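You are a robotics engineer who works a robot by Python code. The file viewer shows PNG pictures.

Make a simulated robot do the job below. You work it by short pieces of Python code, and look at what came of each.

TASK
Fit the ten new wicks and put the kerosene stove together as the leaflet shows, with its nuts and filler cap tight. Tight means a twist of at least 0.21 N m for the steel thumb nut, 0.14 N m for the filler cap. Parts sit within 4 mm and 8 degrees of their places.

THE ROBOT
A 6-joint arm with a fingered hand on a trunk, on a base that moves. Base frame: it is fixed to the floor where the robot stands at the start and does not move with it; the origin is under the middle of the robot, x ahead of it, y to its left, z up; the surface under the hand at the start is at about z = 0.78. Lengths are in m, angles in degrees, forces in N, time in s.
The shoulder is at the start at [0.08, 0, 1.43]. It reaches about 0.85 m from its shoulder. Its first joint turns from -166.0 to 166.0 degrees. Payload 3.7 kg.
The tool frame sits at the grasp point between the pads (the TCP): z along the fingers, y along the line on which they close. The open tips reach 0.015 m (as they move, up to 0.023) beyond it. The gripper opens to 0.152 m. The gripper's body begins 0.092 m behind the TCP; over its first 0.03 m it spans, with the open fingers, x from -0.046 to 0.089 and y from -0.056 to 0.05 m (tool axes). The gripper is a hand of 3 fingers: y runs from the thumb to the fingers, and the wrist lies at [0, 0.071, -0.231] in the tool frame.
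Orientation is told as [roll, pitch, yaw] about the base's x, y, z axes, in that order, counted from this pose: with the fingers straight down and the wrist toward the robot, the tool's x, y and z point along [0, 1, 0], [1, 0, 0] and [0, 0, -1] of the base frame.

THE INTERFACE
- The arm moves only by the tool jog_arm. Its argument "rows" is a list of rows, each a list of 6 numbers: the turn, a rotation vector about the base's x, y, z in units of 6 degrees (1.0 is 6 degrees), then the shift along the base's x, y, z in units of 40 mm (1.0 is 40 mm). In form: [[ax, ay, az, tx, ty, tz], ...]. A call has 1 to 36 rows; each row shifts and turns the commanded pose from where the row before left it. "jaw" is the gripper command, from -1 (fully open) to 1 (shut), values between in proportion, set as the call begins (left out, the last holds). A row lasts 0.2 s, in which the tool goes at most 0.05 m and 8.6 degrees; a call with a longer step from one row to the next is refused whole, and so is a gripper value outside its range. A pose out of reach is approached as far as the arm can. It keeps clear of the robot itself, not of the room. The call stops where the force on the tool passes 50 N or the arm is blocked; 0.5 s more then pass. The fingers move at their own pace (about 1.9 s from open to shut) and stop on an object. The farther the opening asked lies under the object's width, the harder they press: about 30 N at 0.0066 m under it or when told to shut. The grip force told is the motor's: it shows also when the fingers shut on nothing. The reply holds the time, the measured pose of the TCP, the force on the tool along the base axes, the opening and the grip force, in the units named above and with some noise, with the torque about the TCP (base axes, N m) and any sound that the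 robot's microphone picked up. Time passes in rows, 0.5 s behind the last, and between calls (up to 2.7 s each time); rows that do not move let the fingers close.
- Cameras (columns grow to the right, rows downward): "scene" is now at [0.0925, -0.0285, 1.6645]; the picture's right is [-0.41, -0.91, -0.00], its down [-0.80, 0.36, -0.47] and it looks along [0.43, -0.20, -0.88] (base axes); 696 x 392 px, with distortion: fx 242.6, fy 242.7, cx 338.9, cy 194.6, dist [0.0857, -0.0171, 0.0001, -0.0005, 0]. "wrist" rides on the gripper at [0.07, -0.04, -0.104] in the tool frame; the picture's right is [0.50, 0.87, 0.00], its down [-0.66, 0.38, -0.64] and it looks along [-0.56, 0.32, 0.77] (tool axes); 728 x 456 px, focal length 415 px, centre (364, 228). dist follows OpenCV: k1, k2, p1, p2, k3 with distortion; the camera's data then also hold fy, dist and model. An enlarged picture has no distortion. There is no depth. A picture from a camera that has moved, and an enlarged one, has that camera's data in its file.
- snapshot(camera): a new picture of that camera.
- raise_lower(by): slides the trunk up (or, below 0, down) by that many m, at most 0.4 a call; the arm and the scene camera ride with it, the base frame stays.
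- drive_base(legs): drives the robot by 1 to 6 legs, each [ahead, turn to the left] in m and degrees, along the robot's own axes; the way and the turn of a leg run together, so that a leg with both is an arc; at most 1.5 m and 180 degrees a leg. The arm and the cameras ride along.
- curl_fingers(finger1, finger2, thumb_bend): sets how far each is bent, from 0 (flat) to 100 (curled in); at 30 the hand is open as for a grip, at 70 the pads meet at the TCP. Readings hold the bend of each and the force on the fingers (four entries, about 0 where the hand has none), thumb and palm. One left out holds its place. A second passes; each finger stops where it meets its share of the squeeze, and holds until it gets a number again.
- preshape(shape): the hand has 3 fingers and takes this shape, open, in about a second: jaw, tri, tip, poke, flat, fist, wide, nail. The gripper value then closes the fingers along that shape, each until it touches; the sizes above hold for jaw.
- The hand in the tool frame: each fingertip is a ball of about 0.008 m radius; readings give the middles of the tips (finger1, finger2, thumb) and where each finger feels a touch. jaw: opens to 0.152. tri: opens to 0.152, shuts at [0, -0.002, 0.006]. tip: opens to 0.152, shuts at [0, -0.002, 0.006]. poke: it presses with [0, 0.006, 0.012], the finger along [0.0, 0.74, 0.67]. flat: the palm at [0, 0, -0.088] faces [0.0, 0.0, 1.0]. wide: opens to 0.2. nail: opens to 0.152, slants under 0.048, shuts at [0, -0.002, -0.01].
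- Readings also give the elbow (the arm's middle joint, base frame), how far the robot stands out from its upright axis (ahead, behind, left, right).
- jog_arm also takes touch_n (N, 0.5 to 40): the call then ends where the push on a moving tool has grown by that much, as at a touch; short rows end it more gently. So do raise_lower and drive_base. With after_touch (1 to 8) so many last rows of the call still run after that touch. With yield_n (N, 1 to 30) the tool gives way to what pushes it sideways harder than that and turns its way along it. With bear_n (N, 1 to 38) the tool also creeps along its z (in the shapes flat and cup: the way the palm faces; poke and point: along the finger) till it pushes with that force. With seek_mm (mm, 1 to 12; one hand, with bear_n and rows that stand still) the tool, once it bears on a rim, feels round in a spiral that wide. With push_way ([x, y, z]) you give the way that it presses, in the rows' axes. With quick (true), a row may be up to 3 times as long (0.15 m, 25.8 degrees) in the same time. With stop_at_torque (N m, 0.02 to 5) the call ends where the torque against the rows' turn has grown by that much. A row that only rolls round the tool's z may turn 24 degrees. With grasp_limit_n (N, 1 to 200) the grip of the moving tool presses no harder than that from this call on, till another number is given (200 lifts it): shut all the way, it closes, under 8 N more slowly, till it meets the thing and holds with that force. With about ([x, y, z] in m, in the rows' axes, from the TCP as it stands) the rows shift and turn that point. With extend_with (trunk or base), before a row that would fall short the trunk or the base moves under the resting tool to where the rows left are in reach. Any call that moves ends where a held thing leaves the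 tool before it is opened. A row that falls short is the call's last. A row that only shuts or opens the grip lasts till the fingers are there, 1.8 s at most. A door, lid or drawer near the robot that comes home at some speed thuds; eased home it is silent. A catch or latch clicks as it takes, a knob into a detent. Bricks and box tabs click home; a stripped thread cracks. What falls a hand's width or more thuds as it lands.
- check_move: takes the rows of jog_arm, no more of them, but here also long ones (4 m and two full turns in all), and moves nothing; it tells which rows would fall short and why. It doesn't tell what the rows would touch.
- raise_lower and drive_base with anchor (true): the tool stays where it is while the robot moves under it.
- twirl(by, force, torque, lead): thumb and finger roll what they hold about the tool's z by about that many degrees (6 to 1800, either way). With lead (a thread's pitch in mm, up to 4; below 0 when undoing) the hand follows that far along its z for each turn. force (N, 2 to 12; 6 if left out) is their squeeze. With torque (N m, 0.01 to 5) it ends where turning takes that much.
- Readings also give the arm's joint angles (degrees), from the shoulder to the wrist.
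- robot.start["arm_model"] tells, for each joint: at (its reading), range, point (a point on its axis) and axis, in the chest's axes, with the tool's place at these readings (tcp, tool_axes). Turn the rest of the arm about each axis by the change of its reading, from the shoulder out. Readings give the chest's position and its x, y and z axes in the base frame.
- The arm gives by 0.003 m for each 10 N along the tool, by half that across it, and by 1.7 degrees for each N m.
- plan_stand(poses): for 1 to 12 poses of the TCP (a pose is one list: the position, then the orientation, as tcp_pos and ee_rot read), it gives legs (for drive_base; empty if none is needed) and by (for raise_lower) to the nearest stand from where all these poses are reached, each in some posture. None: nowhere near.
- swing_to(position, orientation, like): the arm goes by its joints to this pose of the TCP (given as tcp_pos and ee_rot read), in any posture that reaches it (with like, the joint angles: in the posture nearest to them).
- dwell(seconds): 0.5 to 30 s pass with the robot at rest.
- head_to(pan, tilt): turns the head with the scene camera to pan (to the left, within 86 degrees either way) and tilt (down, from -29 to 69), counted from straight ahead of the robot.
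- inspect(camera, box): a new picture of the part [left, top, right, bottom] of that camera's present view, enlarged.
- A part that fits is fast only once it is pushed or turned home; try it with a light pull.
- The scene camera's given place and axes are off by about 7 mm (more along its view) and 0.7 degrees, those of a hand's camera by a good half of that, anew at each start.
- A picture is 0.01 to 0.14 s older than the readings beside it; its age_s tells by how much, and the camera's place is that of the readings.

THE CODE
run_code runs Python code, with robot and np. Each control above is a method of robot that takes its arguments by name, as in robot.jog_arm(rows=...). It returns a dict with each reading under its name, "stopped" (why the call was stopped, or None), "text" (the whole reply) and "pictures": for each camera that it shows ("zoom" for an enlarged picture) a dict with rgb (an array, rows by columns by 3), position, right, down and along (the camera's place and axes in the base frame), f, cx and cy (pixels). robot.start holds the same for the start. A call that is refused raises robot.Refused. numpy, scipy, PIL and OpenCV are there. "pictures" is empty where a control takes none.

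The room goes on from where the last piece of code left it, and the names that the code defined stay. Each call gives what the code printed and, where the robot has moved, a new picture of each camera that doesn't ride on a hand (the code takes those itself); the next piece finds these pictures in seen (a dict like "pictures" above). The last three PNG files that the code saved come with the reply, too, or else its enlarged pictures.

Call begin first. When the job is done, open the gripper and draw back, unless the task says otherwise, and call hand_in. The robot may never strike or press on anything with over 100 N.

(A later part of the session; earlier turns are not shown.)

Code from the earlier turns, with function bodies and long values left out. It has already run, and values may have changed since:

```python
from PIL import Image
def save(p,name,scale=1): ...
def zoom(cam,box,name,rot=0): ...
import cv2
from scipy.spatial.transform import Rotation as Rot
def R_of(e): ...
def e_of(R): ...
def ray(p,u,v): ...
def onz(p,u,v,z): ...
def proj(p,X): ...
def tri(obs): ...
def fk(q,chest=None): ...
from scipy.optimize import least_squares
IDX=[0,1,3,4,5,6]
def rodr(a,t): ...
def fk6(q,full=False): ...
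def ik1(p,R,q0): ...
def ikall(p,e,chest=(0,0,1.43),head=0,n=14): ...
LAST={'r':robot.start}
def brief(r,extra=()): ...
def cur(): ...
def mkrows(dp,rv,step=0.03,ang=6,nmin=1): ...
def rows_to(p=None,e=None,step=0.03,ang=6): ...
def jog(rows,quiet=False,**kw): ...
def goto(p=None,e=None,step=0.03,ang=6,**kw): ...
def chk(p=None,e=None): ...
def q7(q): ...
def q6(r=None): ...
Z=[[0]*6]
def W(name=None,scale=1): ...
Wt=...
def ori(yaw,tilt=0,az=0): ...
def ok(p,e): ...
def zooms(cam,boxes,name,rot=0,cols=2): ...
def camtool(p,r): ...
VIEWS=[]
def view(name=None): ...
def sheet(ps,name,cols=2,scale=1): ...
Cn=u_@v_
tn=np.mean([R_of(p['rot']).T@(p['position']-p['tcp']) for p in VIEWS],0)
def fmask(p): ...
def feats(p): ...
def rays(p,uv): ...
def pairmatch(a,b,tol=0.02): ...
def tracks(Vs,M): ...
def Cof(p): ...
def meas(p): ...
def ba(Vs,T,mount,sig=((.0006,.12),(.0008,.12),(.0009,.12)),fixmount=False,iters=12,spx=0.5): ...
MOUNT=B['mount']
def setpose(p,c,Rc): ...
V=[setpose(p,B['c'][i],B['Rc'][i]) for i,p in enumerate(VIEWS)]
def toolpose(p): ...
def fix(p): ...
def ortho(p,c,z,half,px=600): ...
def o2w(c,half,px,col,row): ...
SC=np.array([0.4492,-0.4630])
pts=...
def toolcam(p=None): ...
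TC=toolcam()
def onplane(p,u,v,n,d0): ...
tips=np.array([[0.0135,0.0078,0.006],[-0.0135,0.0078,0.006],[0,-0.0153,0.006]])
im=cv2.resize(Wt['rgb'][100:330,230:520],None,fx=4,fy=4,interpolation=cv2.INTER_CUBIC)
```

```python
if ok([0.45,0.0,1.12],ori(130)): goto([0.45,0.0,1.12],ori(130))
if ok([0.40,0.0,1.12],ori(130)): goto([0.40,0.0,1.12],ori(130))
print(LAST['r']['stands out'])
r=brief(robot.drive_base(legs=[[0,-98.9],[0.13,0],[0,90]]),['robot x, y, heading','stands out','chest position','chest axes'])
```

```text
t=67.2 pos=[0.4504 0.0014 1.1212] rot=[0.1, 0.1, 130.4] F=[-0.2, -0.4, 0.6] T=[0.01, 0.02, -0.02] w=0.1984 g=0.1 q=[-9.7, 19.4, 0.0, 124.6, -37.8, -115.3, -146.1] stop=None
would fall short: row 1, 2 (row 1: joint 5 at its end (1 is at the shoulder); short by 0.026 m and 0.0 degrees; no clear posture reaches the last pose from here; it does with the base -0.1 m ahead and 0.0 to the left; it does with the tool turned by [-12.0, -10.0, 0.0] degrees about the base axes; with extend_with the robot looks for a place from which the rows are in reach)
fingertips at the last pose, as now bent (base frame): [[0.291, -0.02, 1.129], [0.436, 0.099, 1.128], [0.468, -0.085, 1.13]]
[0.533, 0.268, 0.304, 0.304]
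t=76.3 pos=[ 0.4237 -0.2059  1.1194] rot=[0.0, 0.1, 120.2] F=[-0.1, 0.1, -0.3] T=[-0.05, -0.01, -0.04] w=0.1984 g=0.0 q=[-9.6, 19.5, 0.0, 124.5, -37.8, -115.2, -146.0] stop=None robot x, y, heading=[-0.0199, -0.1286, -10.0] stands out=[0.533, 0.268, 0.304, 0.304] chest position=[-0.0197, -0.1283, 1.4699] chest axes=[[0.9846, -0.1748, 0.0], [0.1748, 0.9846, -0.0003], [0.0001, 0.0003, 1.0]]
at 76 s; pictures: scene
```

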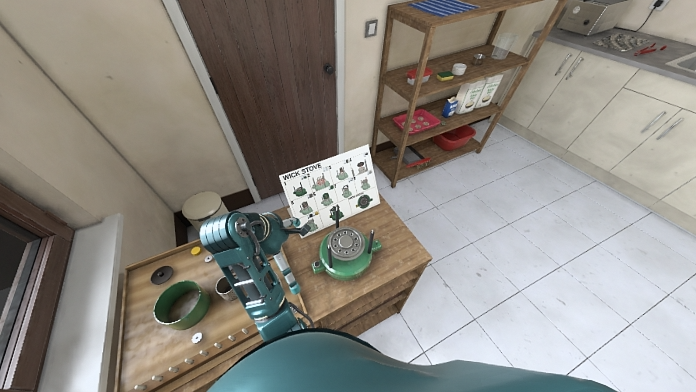

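```python
def chestR(r): 
    A=np.array(r['chest axes']).T;u,s,v=np.linalg.svd(A);return u@v
def meas_r(r):
    pf,Rf=fk6(np.array(r['joint angles'])[IDX]);Rh=chestR(r)
    return [(np.array(r['tcp_pos']),R_of(r['ee_rot'])),(Rh@pf+np.array(r['chest position']),Rh@Rf)]
def meas(p):
    pf,Rf=fk6(p['q'][IDX]);Rh=p.get('Rh',np.eye(3))
    Rc=p.get('Cnom',Cof(p))@Cn.T
    return [(p['tcp'],R_of(p['rot'])),(Rh@pf+p['chest'],Rh@Rf),(p.get('pnom',p['position'])-Rc@tn,Rc)]
def cur():
    m=meas_r(LAST['r']);return 0.6*m[0][0]+0.4*m[1][0],Rot.from_matrix([x[1] for x in m]).mean().as_matrix()
def view(name=None,wait=True):
    if wait: LAST['r']=robot.dwell(seconds=0.5)
    r=LAST['r']
    p=dict(W(name));p['tcp']=np.array(r['tcp_pos']);p['rot']=np.array(r['ee_rot']);p['q']=np.array(r['joint angles']);p['chest']=np.array(r['chest position']);p['Rh']=chestR(r);p['pnom']=np.array(p['position']);p['w']=r['gripper_width']
    q=fix(p);VIEWS.append(q);return q
def ikc(p,e,cz=None):
    r=LAST['r'];c=np.array(r['chest position'])
    if cz: c[2]=cz
    Rh=chestR(r);return [np.round(q).astype(int).tolist() for q in ikall(p,e,chest=c,head=np.degrees(np.arctan2(Rh[1,0],Rh[0,0])),n=8)]
WK=[np.array([0.4632,0.2864])+(np.array([0.4077,-0.0698])-[0.4632,0.2864])*i/9 for i in range(10)]
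SC=np.array([0.4502,-0.4628])
for cz in [1.47,1.40,1.34]:
    print(cz)
    for P,y in [([*WK[0],0.855],171),([*WK[0],1.0],171),([*WK[9],0.855],111),([*WK[9],1.0],111),([0.45,-0.25,1.09],111),([*SC,1.09],104),([SC[0]+.033,SC[1]-.027,0.915],104),([SC[0]+.033,SC[1]-.027,0.915],85)]:
        print('  ',np.round(P,3),y,ikc(P,ori(y),cz))
```

```text
1.47
   [0.463 0.286 0.855] 171 []
   [0.463 0.286 1.   ] 171 [[-63, 54, 29, -38, -67, -108]]
   [ 0.408 -0.07   0.855] 111 [[-33, 10, 76, -40, -88, -86]]
   [ 0.408 -0.07   1.   ] 111 [[-33, 12, 106, -44, -112, -107]]
   [ 0.45 -0.25  1.09] 111 [[-4, 21, 113, -37, -109, -138]]
   [ 0.45  -0.463  1.09 ] 104 [[24, 33, 91, -26, -92, -146]]
   [ 0.483 -0.49   0.915] 104 [[24, 39, 41, -33, -52, -124], [24, 39, 41, 147, 52, 56]]
   [ 0.483 -0.49   0.915] 85 [[23, 49, 21, -43, -57, -97]]
1.4
   [0.463 0.286 0.855] 171 []
   [0.463 0.286 1.   ] 171 [[-63, 51, 50, -35, -81, -119]]
   [ 0.408 -0.07   0.855] 111 [[-33, 9, 92, -41, -100, -96]]
   [ 0.408 -0.07   1.   ] 111 []
   [ 0.45 -0.25  1.09] 111 []
   [ 0.45  -0.463  1.09 ] 104 [[24, 39, 96, -26, -102, -151]]
   [ 0.483 -0.49   0.915] 104 [[24, 36, 62, -27, -68, -135]]
   [ 0.483 -0.49   0.915] 85 [[23, 41, 53, -36, -76, -114]]
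1.34
   [0.463 0.286 0.855] 171 []
   [0.463 0.286 1.   ] 171 [[-63, 54, 58, -34, -90, -125]]
   [ 0.408 -0.07   0.855] 111 [[-33, 11, 103, -43, -109, -104]]
   [ 0.408 -0.07   1.   ] 111 []
   [ 0.45 -0.25  1.09] 111 []
   [ 0.45  -0.463  1.09 ] 104 [[24, 46, 98, -27, -110, -155]]
   [ 0.483 -0.49   0.915] 104 [[24, 37, 72, -26, -79, -140]]
   [ 0.483 -0.49   0.915] 85 [[23, 41, 65, -35, -86, -122]]
at 76 s; pictures: none, as the robot has not moved
```

```python
def jawof(w): return 1-2*w/0.152
brief(robot.preshape(shape='tip'))
if ok([0.47,-0.30,1.09],ori(108)): goto([0.47,-0.30,1.09],ori(108),jaw=jawof(0.02))
if ok([*SC,1.06],ori(104)): goto([*SC,1.06],ori(104))
brief(robot.raise_lower(by=-0.03),['chest position'])
v=view('a.png');print(v['t'],e_of(v['R']))
for d in [[.001,0,0],[.001,0,0],[-.002,0,0],[0,.002,0],[0,-.002,0],[0,0,0]]:
    jog(mkrows(np.array(d),np.zeros(3)),quiet=True);v=view();print(d,v['t'],v['tcp'],v['q'])
```

```text
t=77.2 pos=[ 0.4238 -0.2063  1.1195] rot=[-0.1, 0.1, 120.2] F=[0.0, 0.1, 1.0] T=[-0.02, 0.02, -0.02] w=0.1521 g=0.1 q=[-9.6, 19.5, 0.0, 124.5, -37.7, -115.2, -146.0] stop=None
t=78.7 pos=[ 0.4699 -0.3008  1.0913] rot=[-0.1, 0.0, 108.2] F=[-0.2, 0.4, 0.7] T=[-0.03, -0.01, -0.01] w=0.0764 g=0.1 q=[3.2, 25.5, 0.0, 105.4, -34.4, -104.3, -138.2] stop=None
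t=80.7 pos=[ 0.4511 -0.4636  1.0573] rot=[0.3, -0.2, 103.8] F=[0.5, -0.2, 0.4] T=[0.01, -0.01, 0.01] w=0.0204 g=0.0 q=[23.8, 31.2, 0.0, 87.1, -25.8, -87.2, -143.8] stop=None
t=81.8 pos=[ 0.4504 -0.4636  1.0286] rot=[0.3, -0.2, 103.8] F=[-0.8, 0.9, -0.2] T=[-0.01, 0.04, -0.02] w=0.0204 g=0.1 q=[23.7, 31.1, 0.0, 87.2, -25.9, -87.1, -143.7] stop=None chest position=[-0.0209, -0.1274, 1.4411]
[ 0.4504 -0.4628  1.0285] [  0.376   -0.0955 103.7931]
[0.001, 0, 0] [ 0.4518 -0.4624  1.0282] [ 0.4521 -0.4624  1.028 ] [  23.6   31.2    0.    86.9  -25.9  -87.  -143.6]
[0.001, 0, 0] [ 0.4527 -0.4627  1.0287] [ 0.453  -0.4626  1.0289] [  23.6   31.4    0.    86.5  -25.9  -86.8 -143.5]
[-0.002, 0, 0] [ 0.4503 -0.4626  1.028 ] [ 0.4508 -0.4631  1.0279] [  23.8   31.1    0.    87.1  -25.8  -87.  -143.7]
[0, 0.002, 0] [ 0.4497 -0.4613  1.0287] [ 0.4496 -0.4618  1.029 ] [  23.6   30.9    0.    87.6  -25.9  -87.3 -143.7]
[0, -0.002, 0] [ 0.4508 -0.4627  1.029 ] [ 0.4509 -0.4628  1.029 ] [  23.7   31.     0.    87.3  -25.9  -87.1 -143.7]
[0, 0, 0] [ 0.4508 -0.4627  1.0289] [ 0.4509 -0.4628  1.0289] [  23.7   31.     0.    87.3  -25.9  -87.1 -143.7]
at 88 s; pictures: scene, a.png
```

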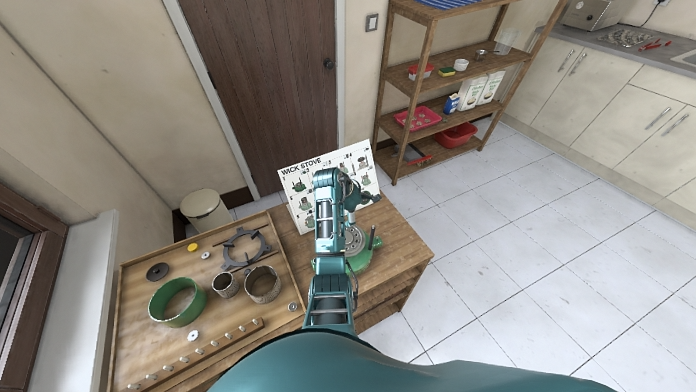

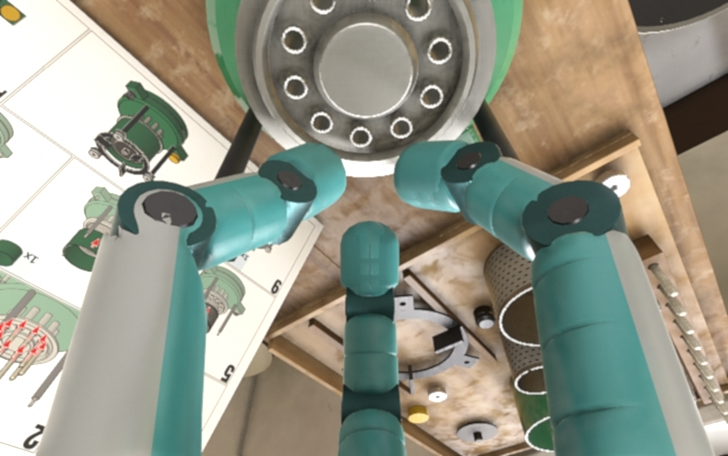

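```python
def vzoom(v,box,name=None):
    p=dict(robot.inspect(camera='wrist',box=[int(round(x)) for x in box])['pictures']['zoom'])
    Rc=Cof(v)@v['Cnom'].T@Cof(p)
    q=setpose(p,v['position'],Rc);q['t']=v['t'];q['R']=v['R']
    if name: save(q,name)
    return q
def zoomat(v,X,mag=4,name=None):
    u,w=proj(v,X)[0];hw,hh=364/mag,228/mag
    u=np.clip(u,hw,728-hw);w=np.clip(w,hh,456-hh)
    return vzoom(v,[u-hw,w-hh,u+hw,w+hh],name)
goto([*SC,0.96],ori(104),touch_n=5)
v=view();print(v['t'],e_of(v['R']))
def holes(c=None,ph=3.3,r=0.0425,z=0.893):
    c=SC if c is None else c
    a=np.radians(ph+36*np.arange(10));return np.c_[c[0]+r*np.cos(a),c[1]+r*np.sin(a),np.full(10,z)]
def circ(c,r,n=48):
    a=np.linspace(0,2*np.pi,n);return np.array(c)+r*np.c_[np.cos(a),np.sin(a),0*a]
def draw(p,curves,scale=1,col=(255,0,0)):
    im=cv2.resize(p['rgb'],None,fx=scale,fy=scale,interpolation=cv2.INTER_CUBIC)
    for c in curves:
        uv=proj(p,c)*scale-0.5
        cv2.polylines(im,[np.round(uv*16).astype(np.int32)],False,col,1,cv2.LINE_AA,4)
    return im
Image.fromarray(draw(v,[circ(h,0.0065) for h in holes()],2)).save('a.png')
z=zoomat(v,holes()[6],6,'b.png');print({k:x for k,x in z.items() if k!='rgb'})
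```

```text
t=91.0 pos=[ 0.4498 -0.4636  0.9589] rot=[0.1, 0.2, 103.8] F=[-0.6, -0.3, 0.3] T=[0.01, 0.02, 0.01] w=0.0204 g=0.1 q=[23.9, 27.8, 0.0, 77.4, -26.7, -74.9, -137.8] stop=None
[ 0.4502 -0.4635  0.9594] [  0.0725   0.1779 103.7814]
{'position': array([ 0.3909, -0.522 ,  1.0654]), 'right': array([-0.6879,  0.7258,  0.0004]), 'down': array([0.5567, 0.5273, 0.6419]), 'along': array([ 0.4657,  0.4417, -0.7668]), 'f': 2492.0, 'cx': 283.0, 'cy': 1368.0, 'age_s': 0.099, 't': array([ 0.4502, -0.4635,  0.9594]), 'R': array([[-0.9712, -0.2382, -0.0005],
       [-0.2382,  0.9712, -0.0033],
       [ 0.0013, -0.0031, -1.    ]])}
at 91 s; pictures: scene, a.png, b.png
```

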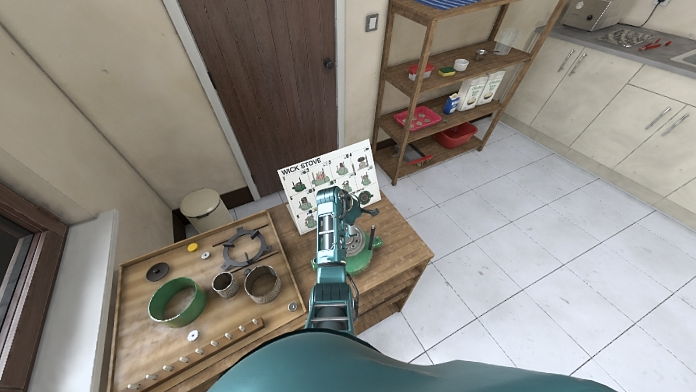

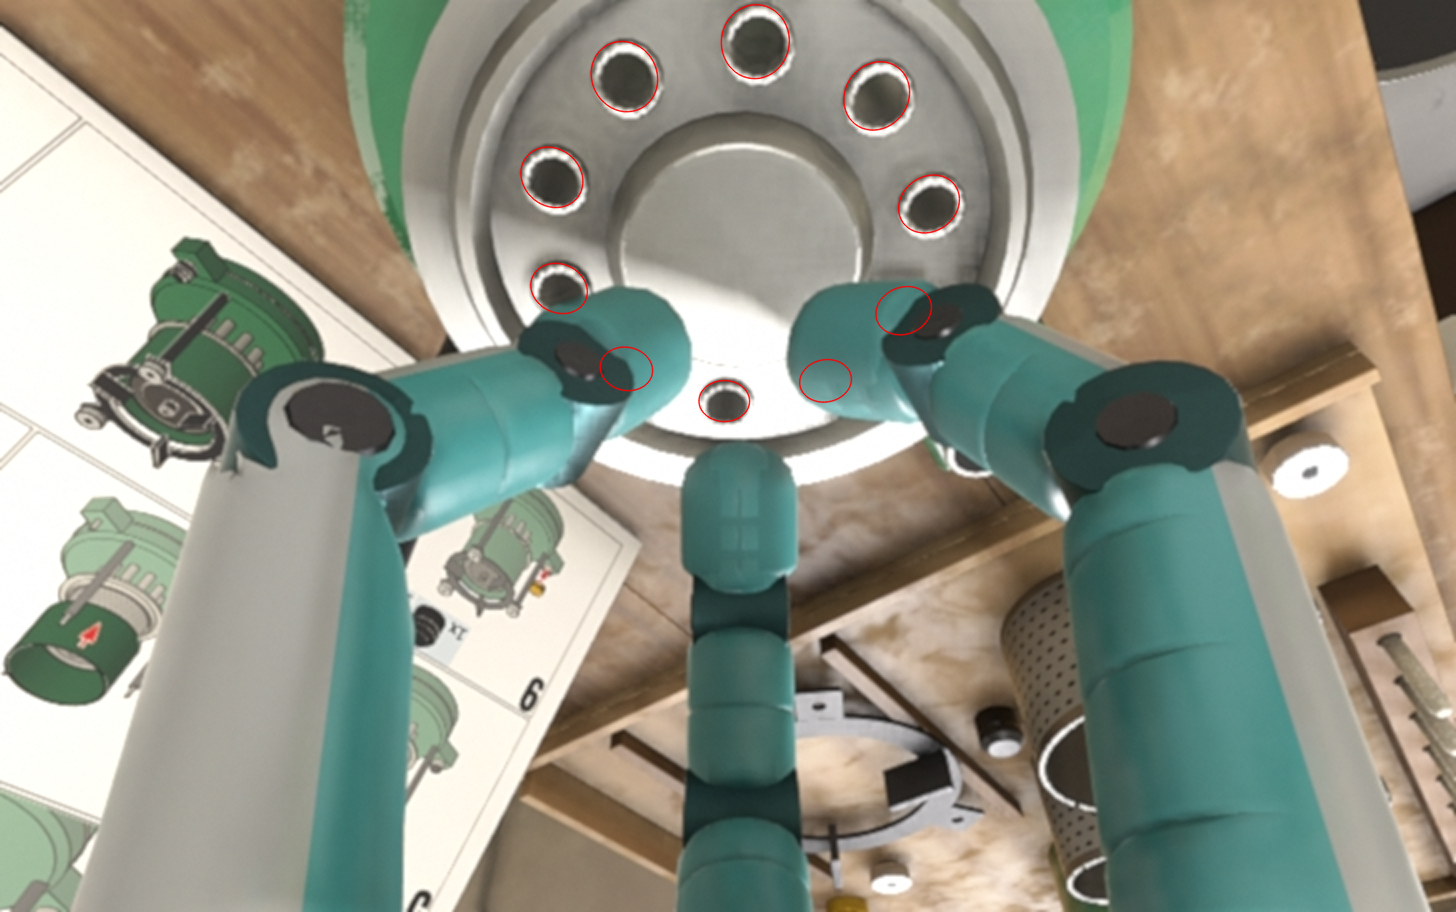

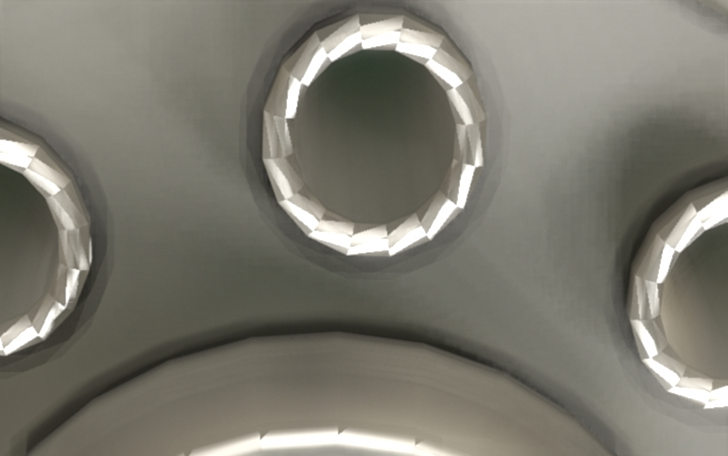

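```python
def path(pts,step=0.035,ang=7,check=True,**kw):
    p0,Rc=cur();rows=[]
    for p,R in pts:
        p=p0 if p is None else np.array(p,float);R=Rc if R is None else R
        rows+=mkrows(p-p0,Rot.from_matrix(R@Rc.T).as_rotvec(),step,ang);p0,Rc=p,R
    rows=[[float(x) for x in r] for r in rows]
    if check:
        t=robot.check_move(rows=rows[:36])['text']
        if 'would fall short' in t: raise RuntimeError(t)
    r=jog(rows,**kw)
    if r['stopped'] and 'touch_n' not in kw: raise RuntimeError(r['stopped'])
    return r
def settle(p,R,tol=0.0007,n=2,**kw):
    for i in range(n):
        pc,Rc=cur();rv=Rot.from_matrix(R@Rc.T).as_rotvec()
        if np.linalg.norm(np.array(p)-pc)<tol and np.degrees(np.linalg.norm(rv))<0.2: break
        jog(mkrows(np.array(p)-pc,rv,0.004,1)+Z,quiet=True,**kw)
path([([*SC,1.035],None)])
path([([0.50,-0.33,1.035],ori(108)),([0.44,-0.12,0.97],ori(111)),([*WK[9],0.90],ori(111))])
settle([*WK[9],0.89],ori(111))
v=view();print(v['t'],e_of(v['R']))
Image.fromarray(draw(v,[circ([*w,z],0.004) for w in WK for z in (0.856,0.81)],2)).save('a.png')
z=zoomat(v,[*WK[9],0.835],4,'b.png')
```

```text
t=92.5 pos=[ 0.4501 -0.4631  1.0346] rot=[0.0, 0.2, 103.8] F=[-0.1, 0.6, -0.4] T=[0.02, 0.03, 0.0] w=0.0204 g=0.1 q=[23.8, 31.2, 0.0, 88.4, -25.8, -87.8, -144.2] stop=None
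t=95.9 pos=[ 0.4074 -0.0683  0.9001] rot=[-0.2, 0.1, 111.2] F=[0.0, 0.1, 0.6] T=[0.03, 0.0, 0.0] w=0.0204 g=0.0 q=[-33.3, 9.1, 0.0, 93.3, -41.0, -100.6, -96.3] stop=None
[ 0.4087 -0.0706  0.8896] [ -0.1652   0.0348 110.7612]
at 98 s; pictures: scene, a.png, b.png
```

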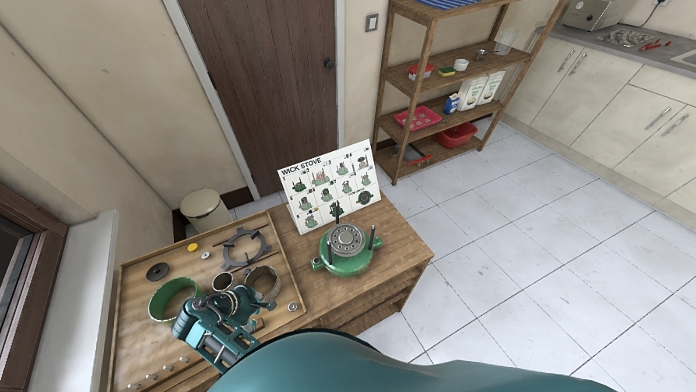

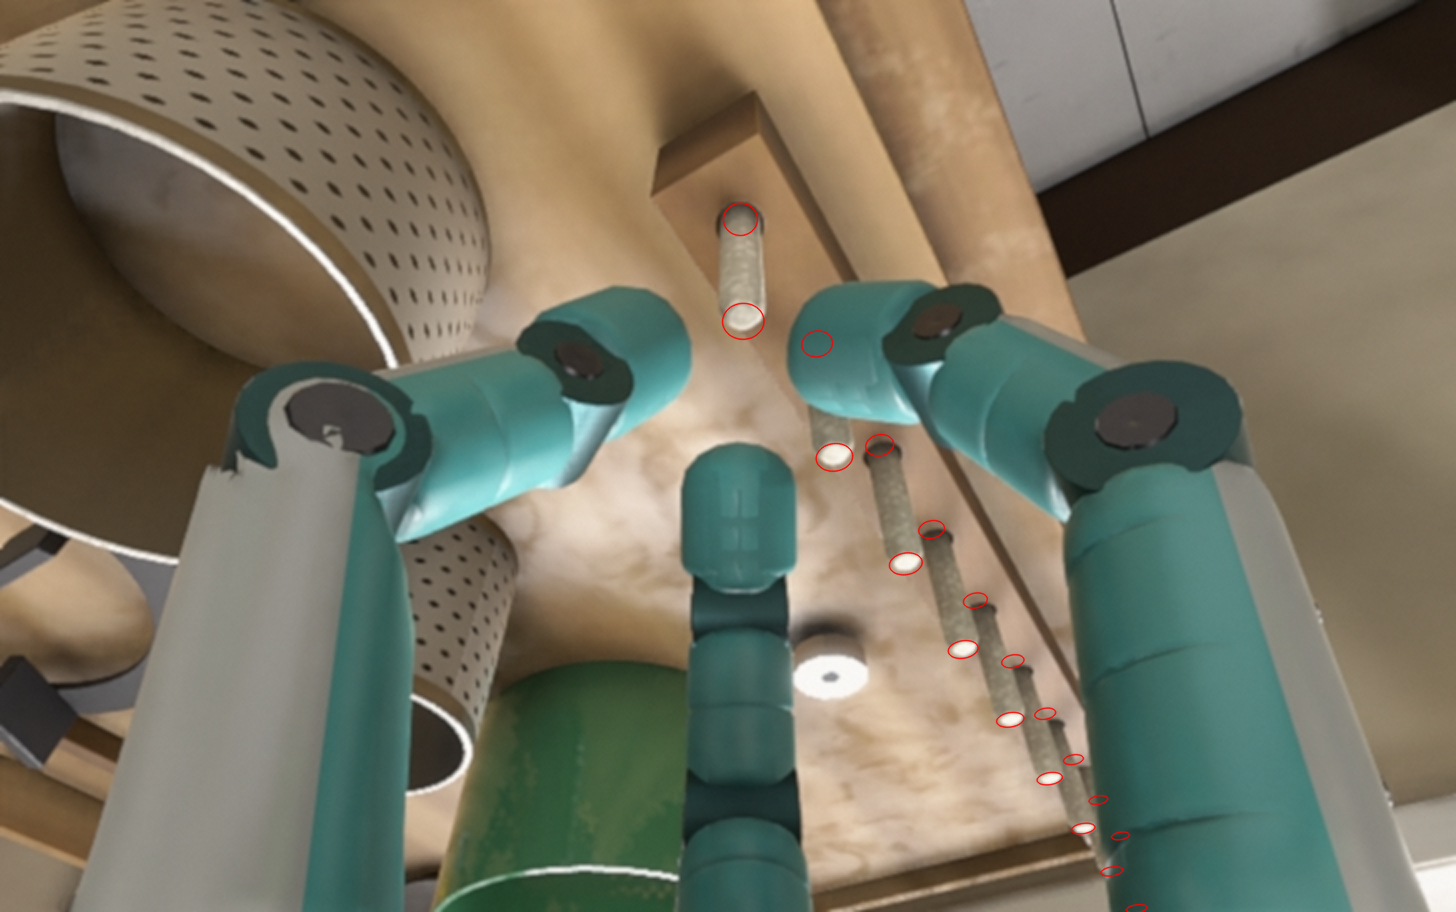

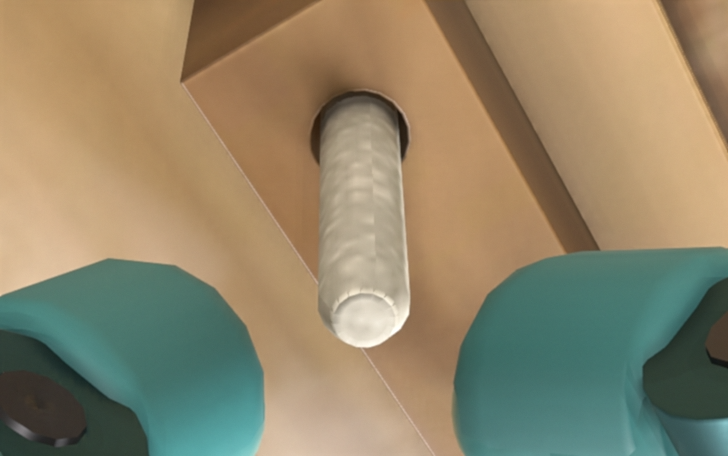

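```python
tgt=np.array([0.4082,-0.0703,0.854])
path([(tgt,ori(111))],step=0.01,touch_n=4)
settle(tgt,ori(111))
v=view();print(v['t'],e_of(v['R']));z1=zoomat(v,[*tgt[:2],0.84],3)
r=brief(jog(Z*4,jaw=1,grasp_limit_n=8,quiet=True),['finger forces','fingertips'])
v=view();z2=zoomat(v,[*tgt[:2],0.84],3)
print(r['text'])
sheet([z1,z2],'a.png')
```

```text
t=99.6 pos=[ 0.4068 -0.0692  0.8523] rot=[-0.1, 0.1, 111.2] F=[-0.9, -0.4, -1.2] T=[0.0, 0.03, 0.02] w=0.0204 g=0.1 q=[-33.2, 9.2, 0.0, 83.0, -40.1, -92.8, -89.8] stop=None
[ 0.4078 -0.0697  0.8548] [  0.2892  -0.0375 110.8787]
t=102.7 pos=[ 0.4076 -0.0701  0.8549] rot=[0.3, 0.0, 110.9] F=[-0.2, -1.1, 1.5] T=[-0.03, -0.02, 0.01] w=0.0043 g=6.0 q=[-33.2, 9.5, 0.0, 82.7, -40.0, -93.3, -89.9] stop=None finger forces=[5.8, 4.5, 0.1, 0.0, 6.1, 0.0] fingertips=[[0.0099, 0.0057, 0.0064], [-0.0092, 0.0053, 0.0056], [0.0005, -0.0085, 0.0057]]
time: 102.7
tcp_pos: [0.4076, -0.0701, 0.8549]
ee_rot: [0.3, 0.0, 110.9]
contact_force: [-0.2, -1.1, 1.5]
mean force: [-0.01, -0.11, 0.35]
torque: [-0.03, -0.02, 0.01]
gripper_width: 0.0043
grasp_force: 6.0
shape: tip
bend: [68.0, 69.0, 69.0]
finger forces: [5.8, 4.5, 0.1, 0.0, 6.1, 0.0]
fingertips: [[0.0099, 0.0057, 0.0064], [-0.0092, 0.0053, 0.0056], [0.0005, -0.0085, 0.0057]]
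touch: [[0.0049, 0.0027, 0.0062], [-0.0028, 0.0016, 0.0063], [0.0006, -0.0027, 0.0059]]
joint angles: [-33.2, 9.5, 0.0, 82.7, -40.0, -93.3, -89.9]
elbow: [0.14, -0.107, 1.1114]
joints allow a turn about the tool's z of: [40.0, -70.0]
trunk travel left (down, up): [-0.8, 0.04]
robot x, y, heading: [-0.0199, -0.1286, -10.0]
stands out: [0.463, 0.268, 0.304, 0.304]
chest position: [-0.0212, -0.1282, 1.4404]
chest axes: [[0.9846, -0.1748, 0.0], [0.1748, 0.9846, 0.0001], [0.0, -0.0001, 1.0]]
head pan, tilt: [-25.1, 50.0]
at 103 s; pictures: scene, a.png
```

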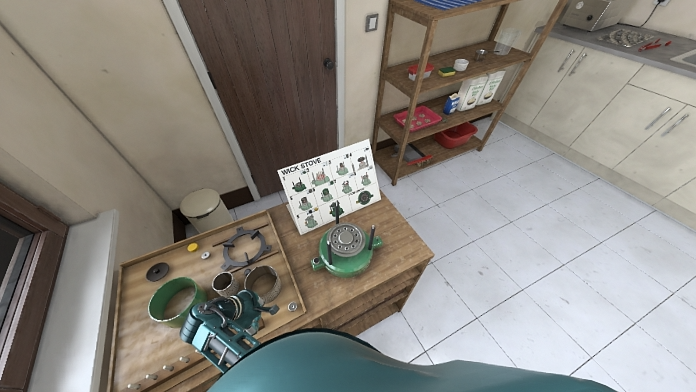

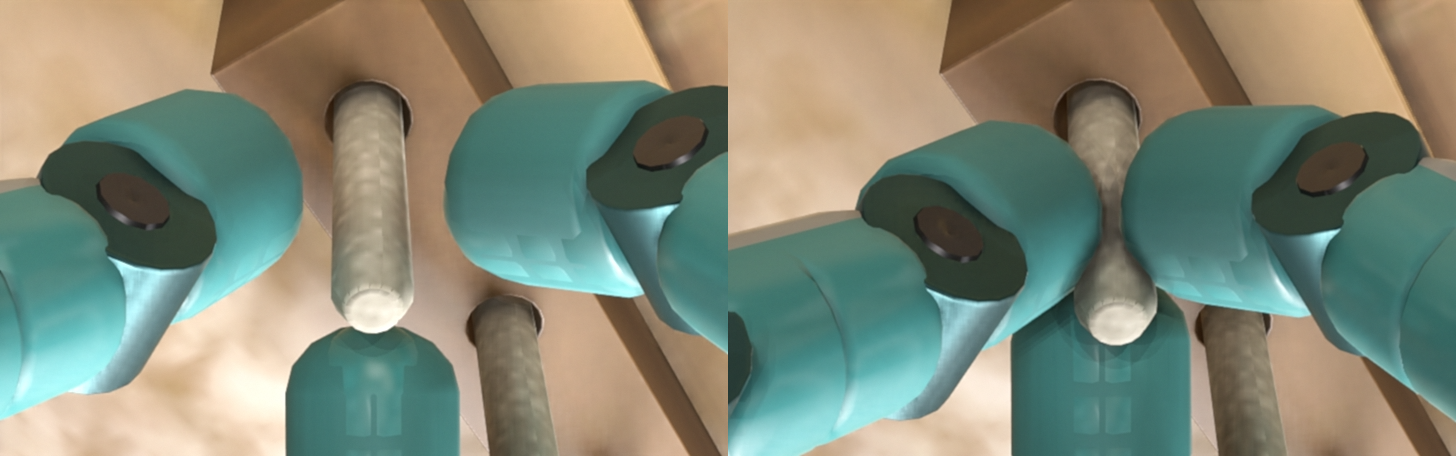

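```python
r=jog(mkrows(np.array([0,0,0.05]),np.zeros(3),0.008))
v=view();z1=zoomat(v,v['t']+[0,0,-0.03],3)
axis=np.array([v['t']+v['R']@[0,0,s] for s in np.arange(0,0.081,0.01)])
im=draw(z1,[axis]+[circ(a,0.0045) for a in axis[[5,6,7]]],2);Image.fromarray(im).save('a.png')
```

```text
t=105.0 pos=[ 0.4073 -0.0699  0.9008] rot=[0.3, 0.0, 110.7] F=[0.7, 0.2, -0.3] T=[0.02, 0.0, 0.01] w=0.0036 g=5.7 q=[-33.1, 9.4, 0.0, 93.6, -40.9, -101.4, -97.0] stop=None
at 106 s; pictures: scene, a.png
```

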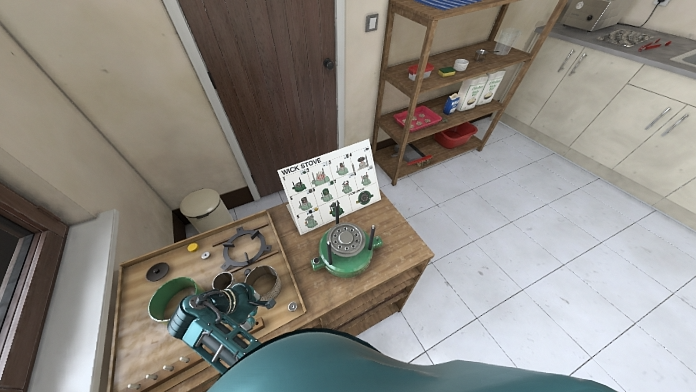

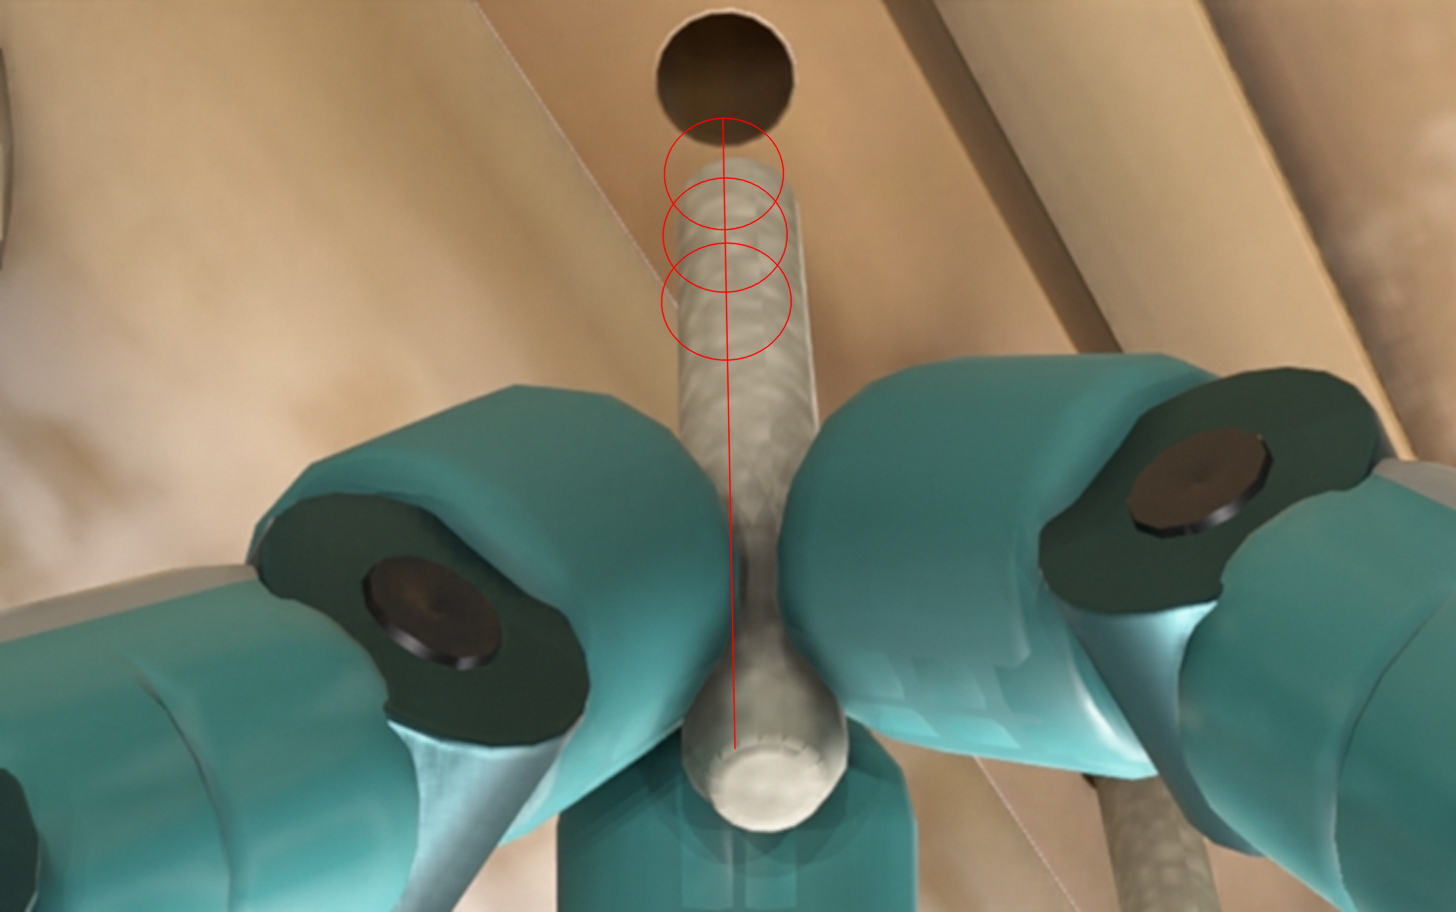

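```python
def totool(p):
    q=dict(p);q['position']=p['R'].T@(p['position']-p['t'])
    for k in ('right','down','along'): q[k]=p['R'].T@p[k]
    return q
def wick_sil(zt,b,a):
    d=(a-b)/np.linalg.norm(a-b)
    P=np.vstack([circ(b,0.003),circ(b+d*0.003,0.0045),circ(b+d*0.04,0.0045)])
    return proj(zt,P)
def wick_meas(zp,sb,st):
    zt=totool(zp);hsv=cv2.cvtColor(cv2.GaussianBlur(zp['rgb'],(3,3),0),cv2.COLOR_RGB2HSV).astype(float)
    m=((hsv[...,1]<72)&(hsv[...,2]>80)&(hsv[...,0]<40)).astype(np.uint8)
    m=cv2.morphologyEx(m,cv2.MORPH_OPEN,np.ones((7,7),np.uint8))
    seed=proj(zt,[0,0,0.045])[0].astype(int);n,lab=cv2.connectedComponents(m)
    win=lab[seed[1]-3:seed[1]+4,seed[0]-30:seed[0]+31];l=np.bincount(win[win>0]).argmax()
    mm=lab==l;rows=np.where(mm.any(1))[0];v0=rows[0]
    cols=[np.where(mm[r])[0] for r in range(v0+28,v0+50)]
    uc=np.mean([(c[0]+c[-1]+1)/2 for c in cols]);wd=np.mean([c[-1]-c[0]+1 for c in cols])
    # top face
    ut=proj(zt,[0,0,st])[0].astype(int);sub=hsv[ut[1]-50:ut[1]+70,ut[0]-60:ut[0]+60]
    mt=((sub[...,1]<80)&(sub[...,2]>120)&(sub[...,0]<45)).astype(np.uint8);mt=cv2.morphologyEx(mt,cv2.MORPH_OPEN,np.ones((7,7),np.uint8))
    rr=np.where(mt.any(1))[0];v1=rr[-1]+1;cc=[np.where(mt[r])[0] for r in range(v1-14,v1-4)]
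    u1=np.mean([(c[0]+c[-1]+1)/2 for c in cc])+ut[0]-60;v1=v1+ut[1]-50
    def f(x):
        b=np.array([x[0],x[1],sb]);a=np.array([x[2],x[3],st]);s=wick_sil(zt,b,a);d=(a-b)/np.linalg.norm(a-b)
        t=proj(zt,np.vstack([circ(a,0.003),circ(a-d*0.003,0.0045)]))
        return [s[:,1].min()-v0,proj(zt,b+d*0.004)[0,0]-uc,t[:,1].max()-v1,proj(zt,a)[0,0]-u1]
    x=least_squares(f,np.zeros(4),x_scale=1e-3,diff_step=None).x
    b=np.array([x[0],x[1],sb]);a=np.array([x[2],x[3],st]);d=(a-b)/np.linalg.norm(a-b)
    im=draw(zt,[circ(b,0.003),circ(b+d*0.003,0.0045),circ(a,0.003),circ(a-d*0.003,0.0045)],1)
    return b,a,wd,im
vg=VIEWS[-2]
print(tri([(z2,374,122),(z1,363,39)]))
for zr in [0.810,0.812,0.814]:
    h=onz(z1,363,39,zr);print(zr,h,vg['R'].T@(h-vg['t']))
for zf in [0.786,0.788,0.790]:
    b,a,wd,im=wick_meas(z1,vg['t'][2]-zf,vg['t'][2]-0.856);print(zf,b*1000,a*1000,wd)
Image.fromarray(im).save('a.png')
```

```text
(array([ 0.4035, -0.0743,  0.8264]), [array([-1.4,  0.1]), array([ 1.1, -0.1])])
0.81 [ 0.4079 -0.0689  0.81  ] [-0.0008  0.0009  0.0444]
0.812 [ 0.4074 -0.0696  0.812 ] [-0.0001  0.0004  0.0424]
0.814 [ 0.4068 -0.0702  0.814 ] [ 0.0007 -0.      0.0405]
0.786 [-0.1717  2.0511 68.4461] [-0.4162  2.1533 -1.5539] 52.36363636363637
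0.788 [ 0.6572  1.5276 66.4461] [-0.4162  2.1533 -1.5539] 52.36363636363637
0.79 [ 1.4842  1.0051 64.4461] [-0.4162  2.1533 -1.5539] 52.36363636363637
at 106 s; pictures: a.png
```

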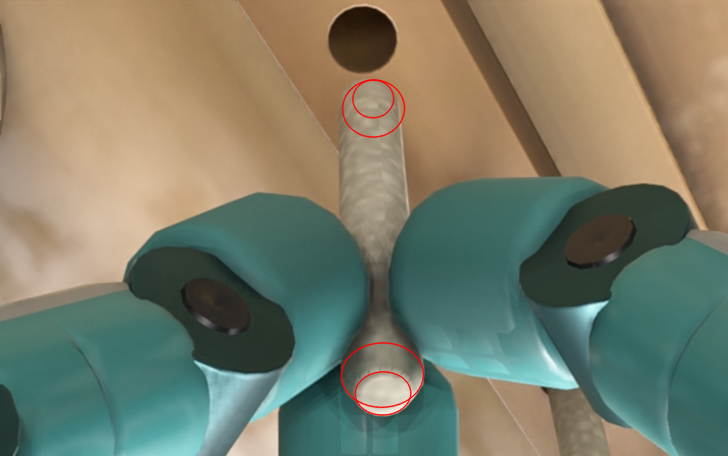

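```python
from scipy.ndimage import map_coordinates,gaussian_filter
from scipy.optimize import minimize
def grads(p,s=1.2):
    key=('g',s)
    if key not in p:
        lab=cv2.cvtColor(p['rgb'],cv2.COLOR_RGB2LAB).astype(np.float32);lab[...,1:]*=2.0
        p[key]=(np.stack([gaussian_filter(lab[...,c],s,order=(0,1)) for c in range(3)]),np.stack([gaussian_filter(lab[...,c],s,order=(1,0)) for c in range(3)]))
    return p[key]
def escore(p,uv,nrm,s=1.2,cap=8):
    gx,gy=grads(p,s);co=[uv[:,1]-0.5,uv[:,0]-0.5]
    g=np.sqrt(sum((map_coordinates(gx[c],co,order=1)*nrm[:,0]+map_coordinates(gy[c],co,order=1)*nrm[:,1])**2 for c in range(3)))*s
    return np.mean(np.tanh(g/cap))
def outline(uv,n=120):
    h=cv2.convexHull(uv.astype(np.float32))[:,0].astype(float);h=np.vstack([h,h[:1]])
    L=np.r_[0,np.cumsum(np.linalg.norm(np.diff(h,axis=0),axis=1))];t=(np.arange(n)+.5)/n*L[-1]
    P=np.c_[np.interp(t,L,h[:,0]),np.interp(t,L,h[:,1])];k=np.searchsorted(L,t)-1;d=h[k+1]-h[k];d/=np.linalg.norm(d,axis=1,keepdims=True)+1e-9
    return P,np.c_[d[:,1],-d[:,0]]
def wick_fit(zp,sb,st):
    zt=totool(zp)
    try: b,a,wd,_=wick_meas(zp,sb,st)
    except Exception as ex: print('seg fail',ex);b=np.array([0,0,sb]);a=np.array([0,0,st])
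    def sc(x,s):
        bb=np.array([x[0]/1000,x[1]/1000,sb]);P,N=outline(wick_sil(zt,bb,a),160)
        v0=P[:,1].min();w=P[:,1]<v0+75
        w2=P[:,1]<v0+18
        return -(escore(zt,P[w],N[w],s)+escore(zt,P[w2],N[w2],s))/2
    x=b[:2]*1000
    for s in (2.5,1.2): x=minimize(sc,x,args=(s,),method='Nelder-Mead',options=dict(initial_simplex=[x,x+[.4,0],x+[0,.4]],xatol=.02,fatol=1e-4)).x
    b=np.array([x[0]/1000,x[1]/1000,sb]);d=(a-b)/np.linalg.norm(a-b)
    im=draw(zt,[circ(b+d*0.003,0.0045),circ(b+d*0.02,0.0045),circ(a,0.003),circ(a-d*0.003,0.0045)],1)
    return b,a,-sc(x,1.2),im
wb,wa,s,im=wick_fit(z1,vg['t'][2]-0.786,vg['t'][2]-0.856);print(wb*1000,wa*1000,s)
H=holes();print(H)
# finger / post clearance
POSTS=np.array([[0.4248,-0.3720],[0.3834,-0.5293],[0.5405,-0.4867]])
def segd(P,a,b):
    t=np.clip(((P-a)@(b-a))/((b-a)@(b-a)),0,1);return np.linalg.norm(P-a-np.outer(t,b-a),axis=1)
def post_clear(t,R,rt=0.018):
    P=np.array([[*p,z] for p in POSTS for z in np.arange(0.85,1.0041,0.004)]);P=(P-t)@R
    ds=[]
    for az in (30,150,270):
        u=np.array([np.cos(np.radians(az)),np.sin(np.radians(az)),0]);k=np.array([0,0,1])
        J=[u*rt+k*0.006,u*(rt+0.013)-k*0.015,u*(rt+0.034)-k*0.041,u*0.036-k*0.10]
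        ds+=[segd(P,J[i],J[i+1]).min()-0.013-0.007 for i in range(3)]
    cam=np.linalg.norm(P-MOUNT[0],axis=1).min()-0.025-0.003
    return min(ds),cam
for k in range(10):
    print(k,[(y,*np.round(np.array(post_clear(np.array([*H[k,:2],0.915]),ori(y)))*1000).astype(int).tolist()) for y in (84,94,104,114,124)])
Image.fromarray(im).save('a.png')
```

```text
[-0.3743  1.3348 68.4461] [-0.4162  2.1533 -1.5539] 0.7558584997485951
[[ 0.4926 -0.4604  0.893 ]
 [ 0.4831 -0.4359  0.893 ]
 [ 0.461  -0.4217  0.893 ]
 [ 0.4348 -0.4232  0.893 ]
 [ 0.4144 -0.4398  0.893 ]
 [ 0.4078 -0.4652  0.893 ]
 [ 0.4173 -0.4897  0.893 ]
 [ 0.4394 -0.5039  0.893 ]
 [ 0.4656 -0.5024  0.893 ]
 [ 0.486  -0.4858  0.893 ]]
0 [(84, 24, 23), (94, 26, 22), (104, 20, 27), (114, 13, 36), (124, 5, 49)]
1 [(84, 17, 38), (94, 23, 30), (104, 25, 28), (114, 16, 33), (124, 9, 41)]
2 [(84, 0, 47), (94, 9, 35), (104, 18, 27), (114, 26, 25), (124, 32, 28)]
3 [(84, 16, 49), (94, 22, 35), (104, 24, 23), (114, 18, 14), (124, 11, 11)]
4 [(84, 26, 45), (94, 30, 31), (104, 22, 17), (114, 13, 5), (124, 5, -4)]
5 [(84, 3, 34), (94, 11, 23), (104, 19, 12), (114, 28, 2), (124, 27, -3)]
6 [(84, 10, 18), (94, 17, 12), (104, 22, 9), (114, 23, 9), (124, 17, 13)]
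7 [(84, 33, 1), (94, 27, 4), (104, 20, 11), (114, 11, 20), (124, 2, 30)]
8 [(84, 8, -6), (94, 15, 3), (104, 23, 16), (114, 25, 29), (124, 18, 42)]
9 [(84, 3, 6), (94, 11, 11), (104, 19, 22), (114, 25, 35), (124, 25, 49)]
at 106 s; pictures: a.png
```

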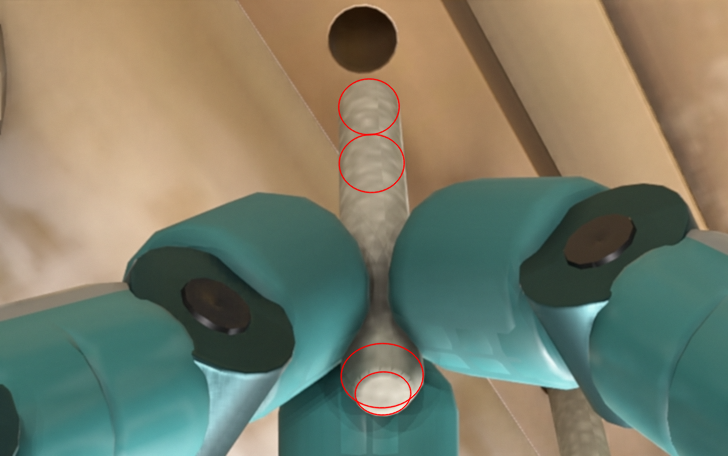

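```python
def tealmask(p):
    if 'teal' not in p:
        hsv=cv2.cvtColor(p['rgb'],cv2.COLOR_RGB2HSV)
        m=((hsv[...,0]>78)&(hsv[...,0]<105)&(hsv[...,1]>60)).astype(np.uint8)
        m=cv2.morphologyEx(m,cv2.MORPH_OPEN,np.ones((5,5),np.uint8));p['teal']=cv2.dilate(m,np.ones((11,11),np.uint8))>0
    return p['teal']
def circ_pts(p,c,r,n=40,a0=0,a1=360):
    a=np.radians(a0+(a1-a0)*(np.arange(n)+.5)/n);P=np.array(c)+r*np.c_[np.cos(a),np.sin(a),0*a];Tn=np.c_[-np.sin(a),np.cos(a),0*a]
    uv=proj(p,P);d=proj(p,P+1e-4*Tn)-uv;d/=np.linalg.norm(d,axis=1,keepdims=True);return uv,np.c_[d[:,1],-d[:,0]]
def vis(p,uv,extra=None):
    h,w=p['rgb'].shape[:2];g=(uv[:,0]>3)&(uv[:,0]<w-3)&(uv[:,1]>3)&(uv[:,1]<h-3)
    i=np.clip(uv[:,1].astype(int),0,h-1);j=np.clip(uv[:,0].astype(int),0,w-1)
    g&=~tealmask(p)[i,j]
    if extra is not None: g&=~extra[i,j]
    return g
def nm(f,x,step):
    x=np.array(x,float);return minimize(f,x,method='Nelder-Mead',options=dict(initial_simplex=np.vstack([x,x+np.diag(np.broadcast_to(step,x.shape))]),xatol=.01,fatol=1e-5,maxfev=600)).x
def rim_score(p,Hs,masks=None,extra=None,s=1.0):
    U=[];N=[]
    for h in Hs:
        u,n=circ_pts(p,h,0.0049);U.append(u);N.append(n)
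    U=np.vstack(U);N=np.vstack(N)
    if masks is None: return vis(p,U,extra)
    return escore(p,U[masks],N[masks],s,cap=40)
vc=[v for v in VIEWS if 't' in v and abs(v['t'][2]-0.9594)<0.002 and abs(v['t'][1]+0.46)<0.01][0]
for p,ks in [(vc,[1,4,5,6,7,8]),(V[3],range(10)),(V[5],range(10)),(V[1],range(10)),(V[4],range(10))]:
    ks=list(ks);mk=rim_score(p,holes()[ks])
    f=lambda x:-rim_score(p,holes(SC+x[:2]/1000,3.3+x[2],0.0425+x[3]/1000)[ks],mk)
    x=nm(f,np.zeros(4),0.5);print(x,f(x))
def over(k,dz,R=None):
    R=ori(104) if R is None else R
    return H[k]+[0,0,dz]-R@wb
path([([0.42,-0.08,0.99],ori(111)),([0.50,-0.33,1.035],ori(108)),([*over(1,0)[:2],1.035],ori(104))])
path([(over(1,0.012),ori(104))],step=0.02,touch_n=3)
settle(over(1,0.010),ori(104))
v=view();print(v['t'],e_of(v['R']));z=zoomat(v,H[1]+[-.015,-.015,0],2.5)
zt=totool(z);Image.fromarray(draw(z,[circ(h,0.0049) for h in H]+[circ(z['t']+z['R']@(wb-[0,0,.003]),0.0045)],2)).save('a.png')
```

```text
[0.3383 1.2717 0.0078 0.3767] -0.7085765355997802
[0.2196 0.1955 0.0232 0.1699] -0.7646067074666214
[ 0.1765  0.0321 -0.0251  0.1146] -0.7668725535165777
[ 0.7053  0.3184 -0.0619  0.2334] -0.7885363933104077
[ 0.6613 -0.1782  0.0183  0.1585] -0.6853061777818982
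t=109.1 pos=[ 0.4827 -0.4355  1.0376] rot=[-0.2, -0.2, 104.1] F=[-0.6, 0.1, -0.6] T=[0.01, -0.01, 0.0] w=0.0048 g=5.3 q=[19.1, 33.5, 0.0, 84.6, -27.6, -88.4, -139.8] stop=None
t=112.2 pos=[ 0.4842 -0.439   0.9736] rot=[0.2, 0.1, 104.1] F=[-0.3, 0.1, 1.3] T=[-0.01, -0.02, -0.01] w=0.0051 g=5.6 q=[18.9, 31.1, 0.0, 74.6, -29.0, -77.6, -134.0] stop=None
[ 0.4832 -0.4369  0.9711] [  0.2119   0.1245 104.1131]
at 114 s; pictures: scene, a.png
```

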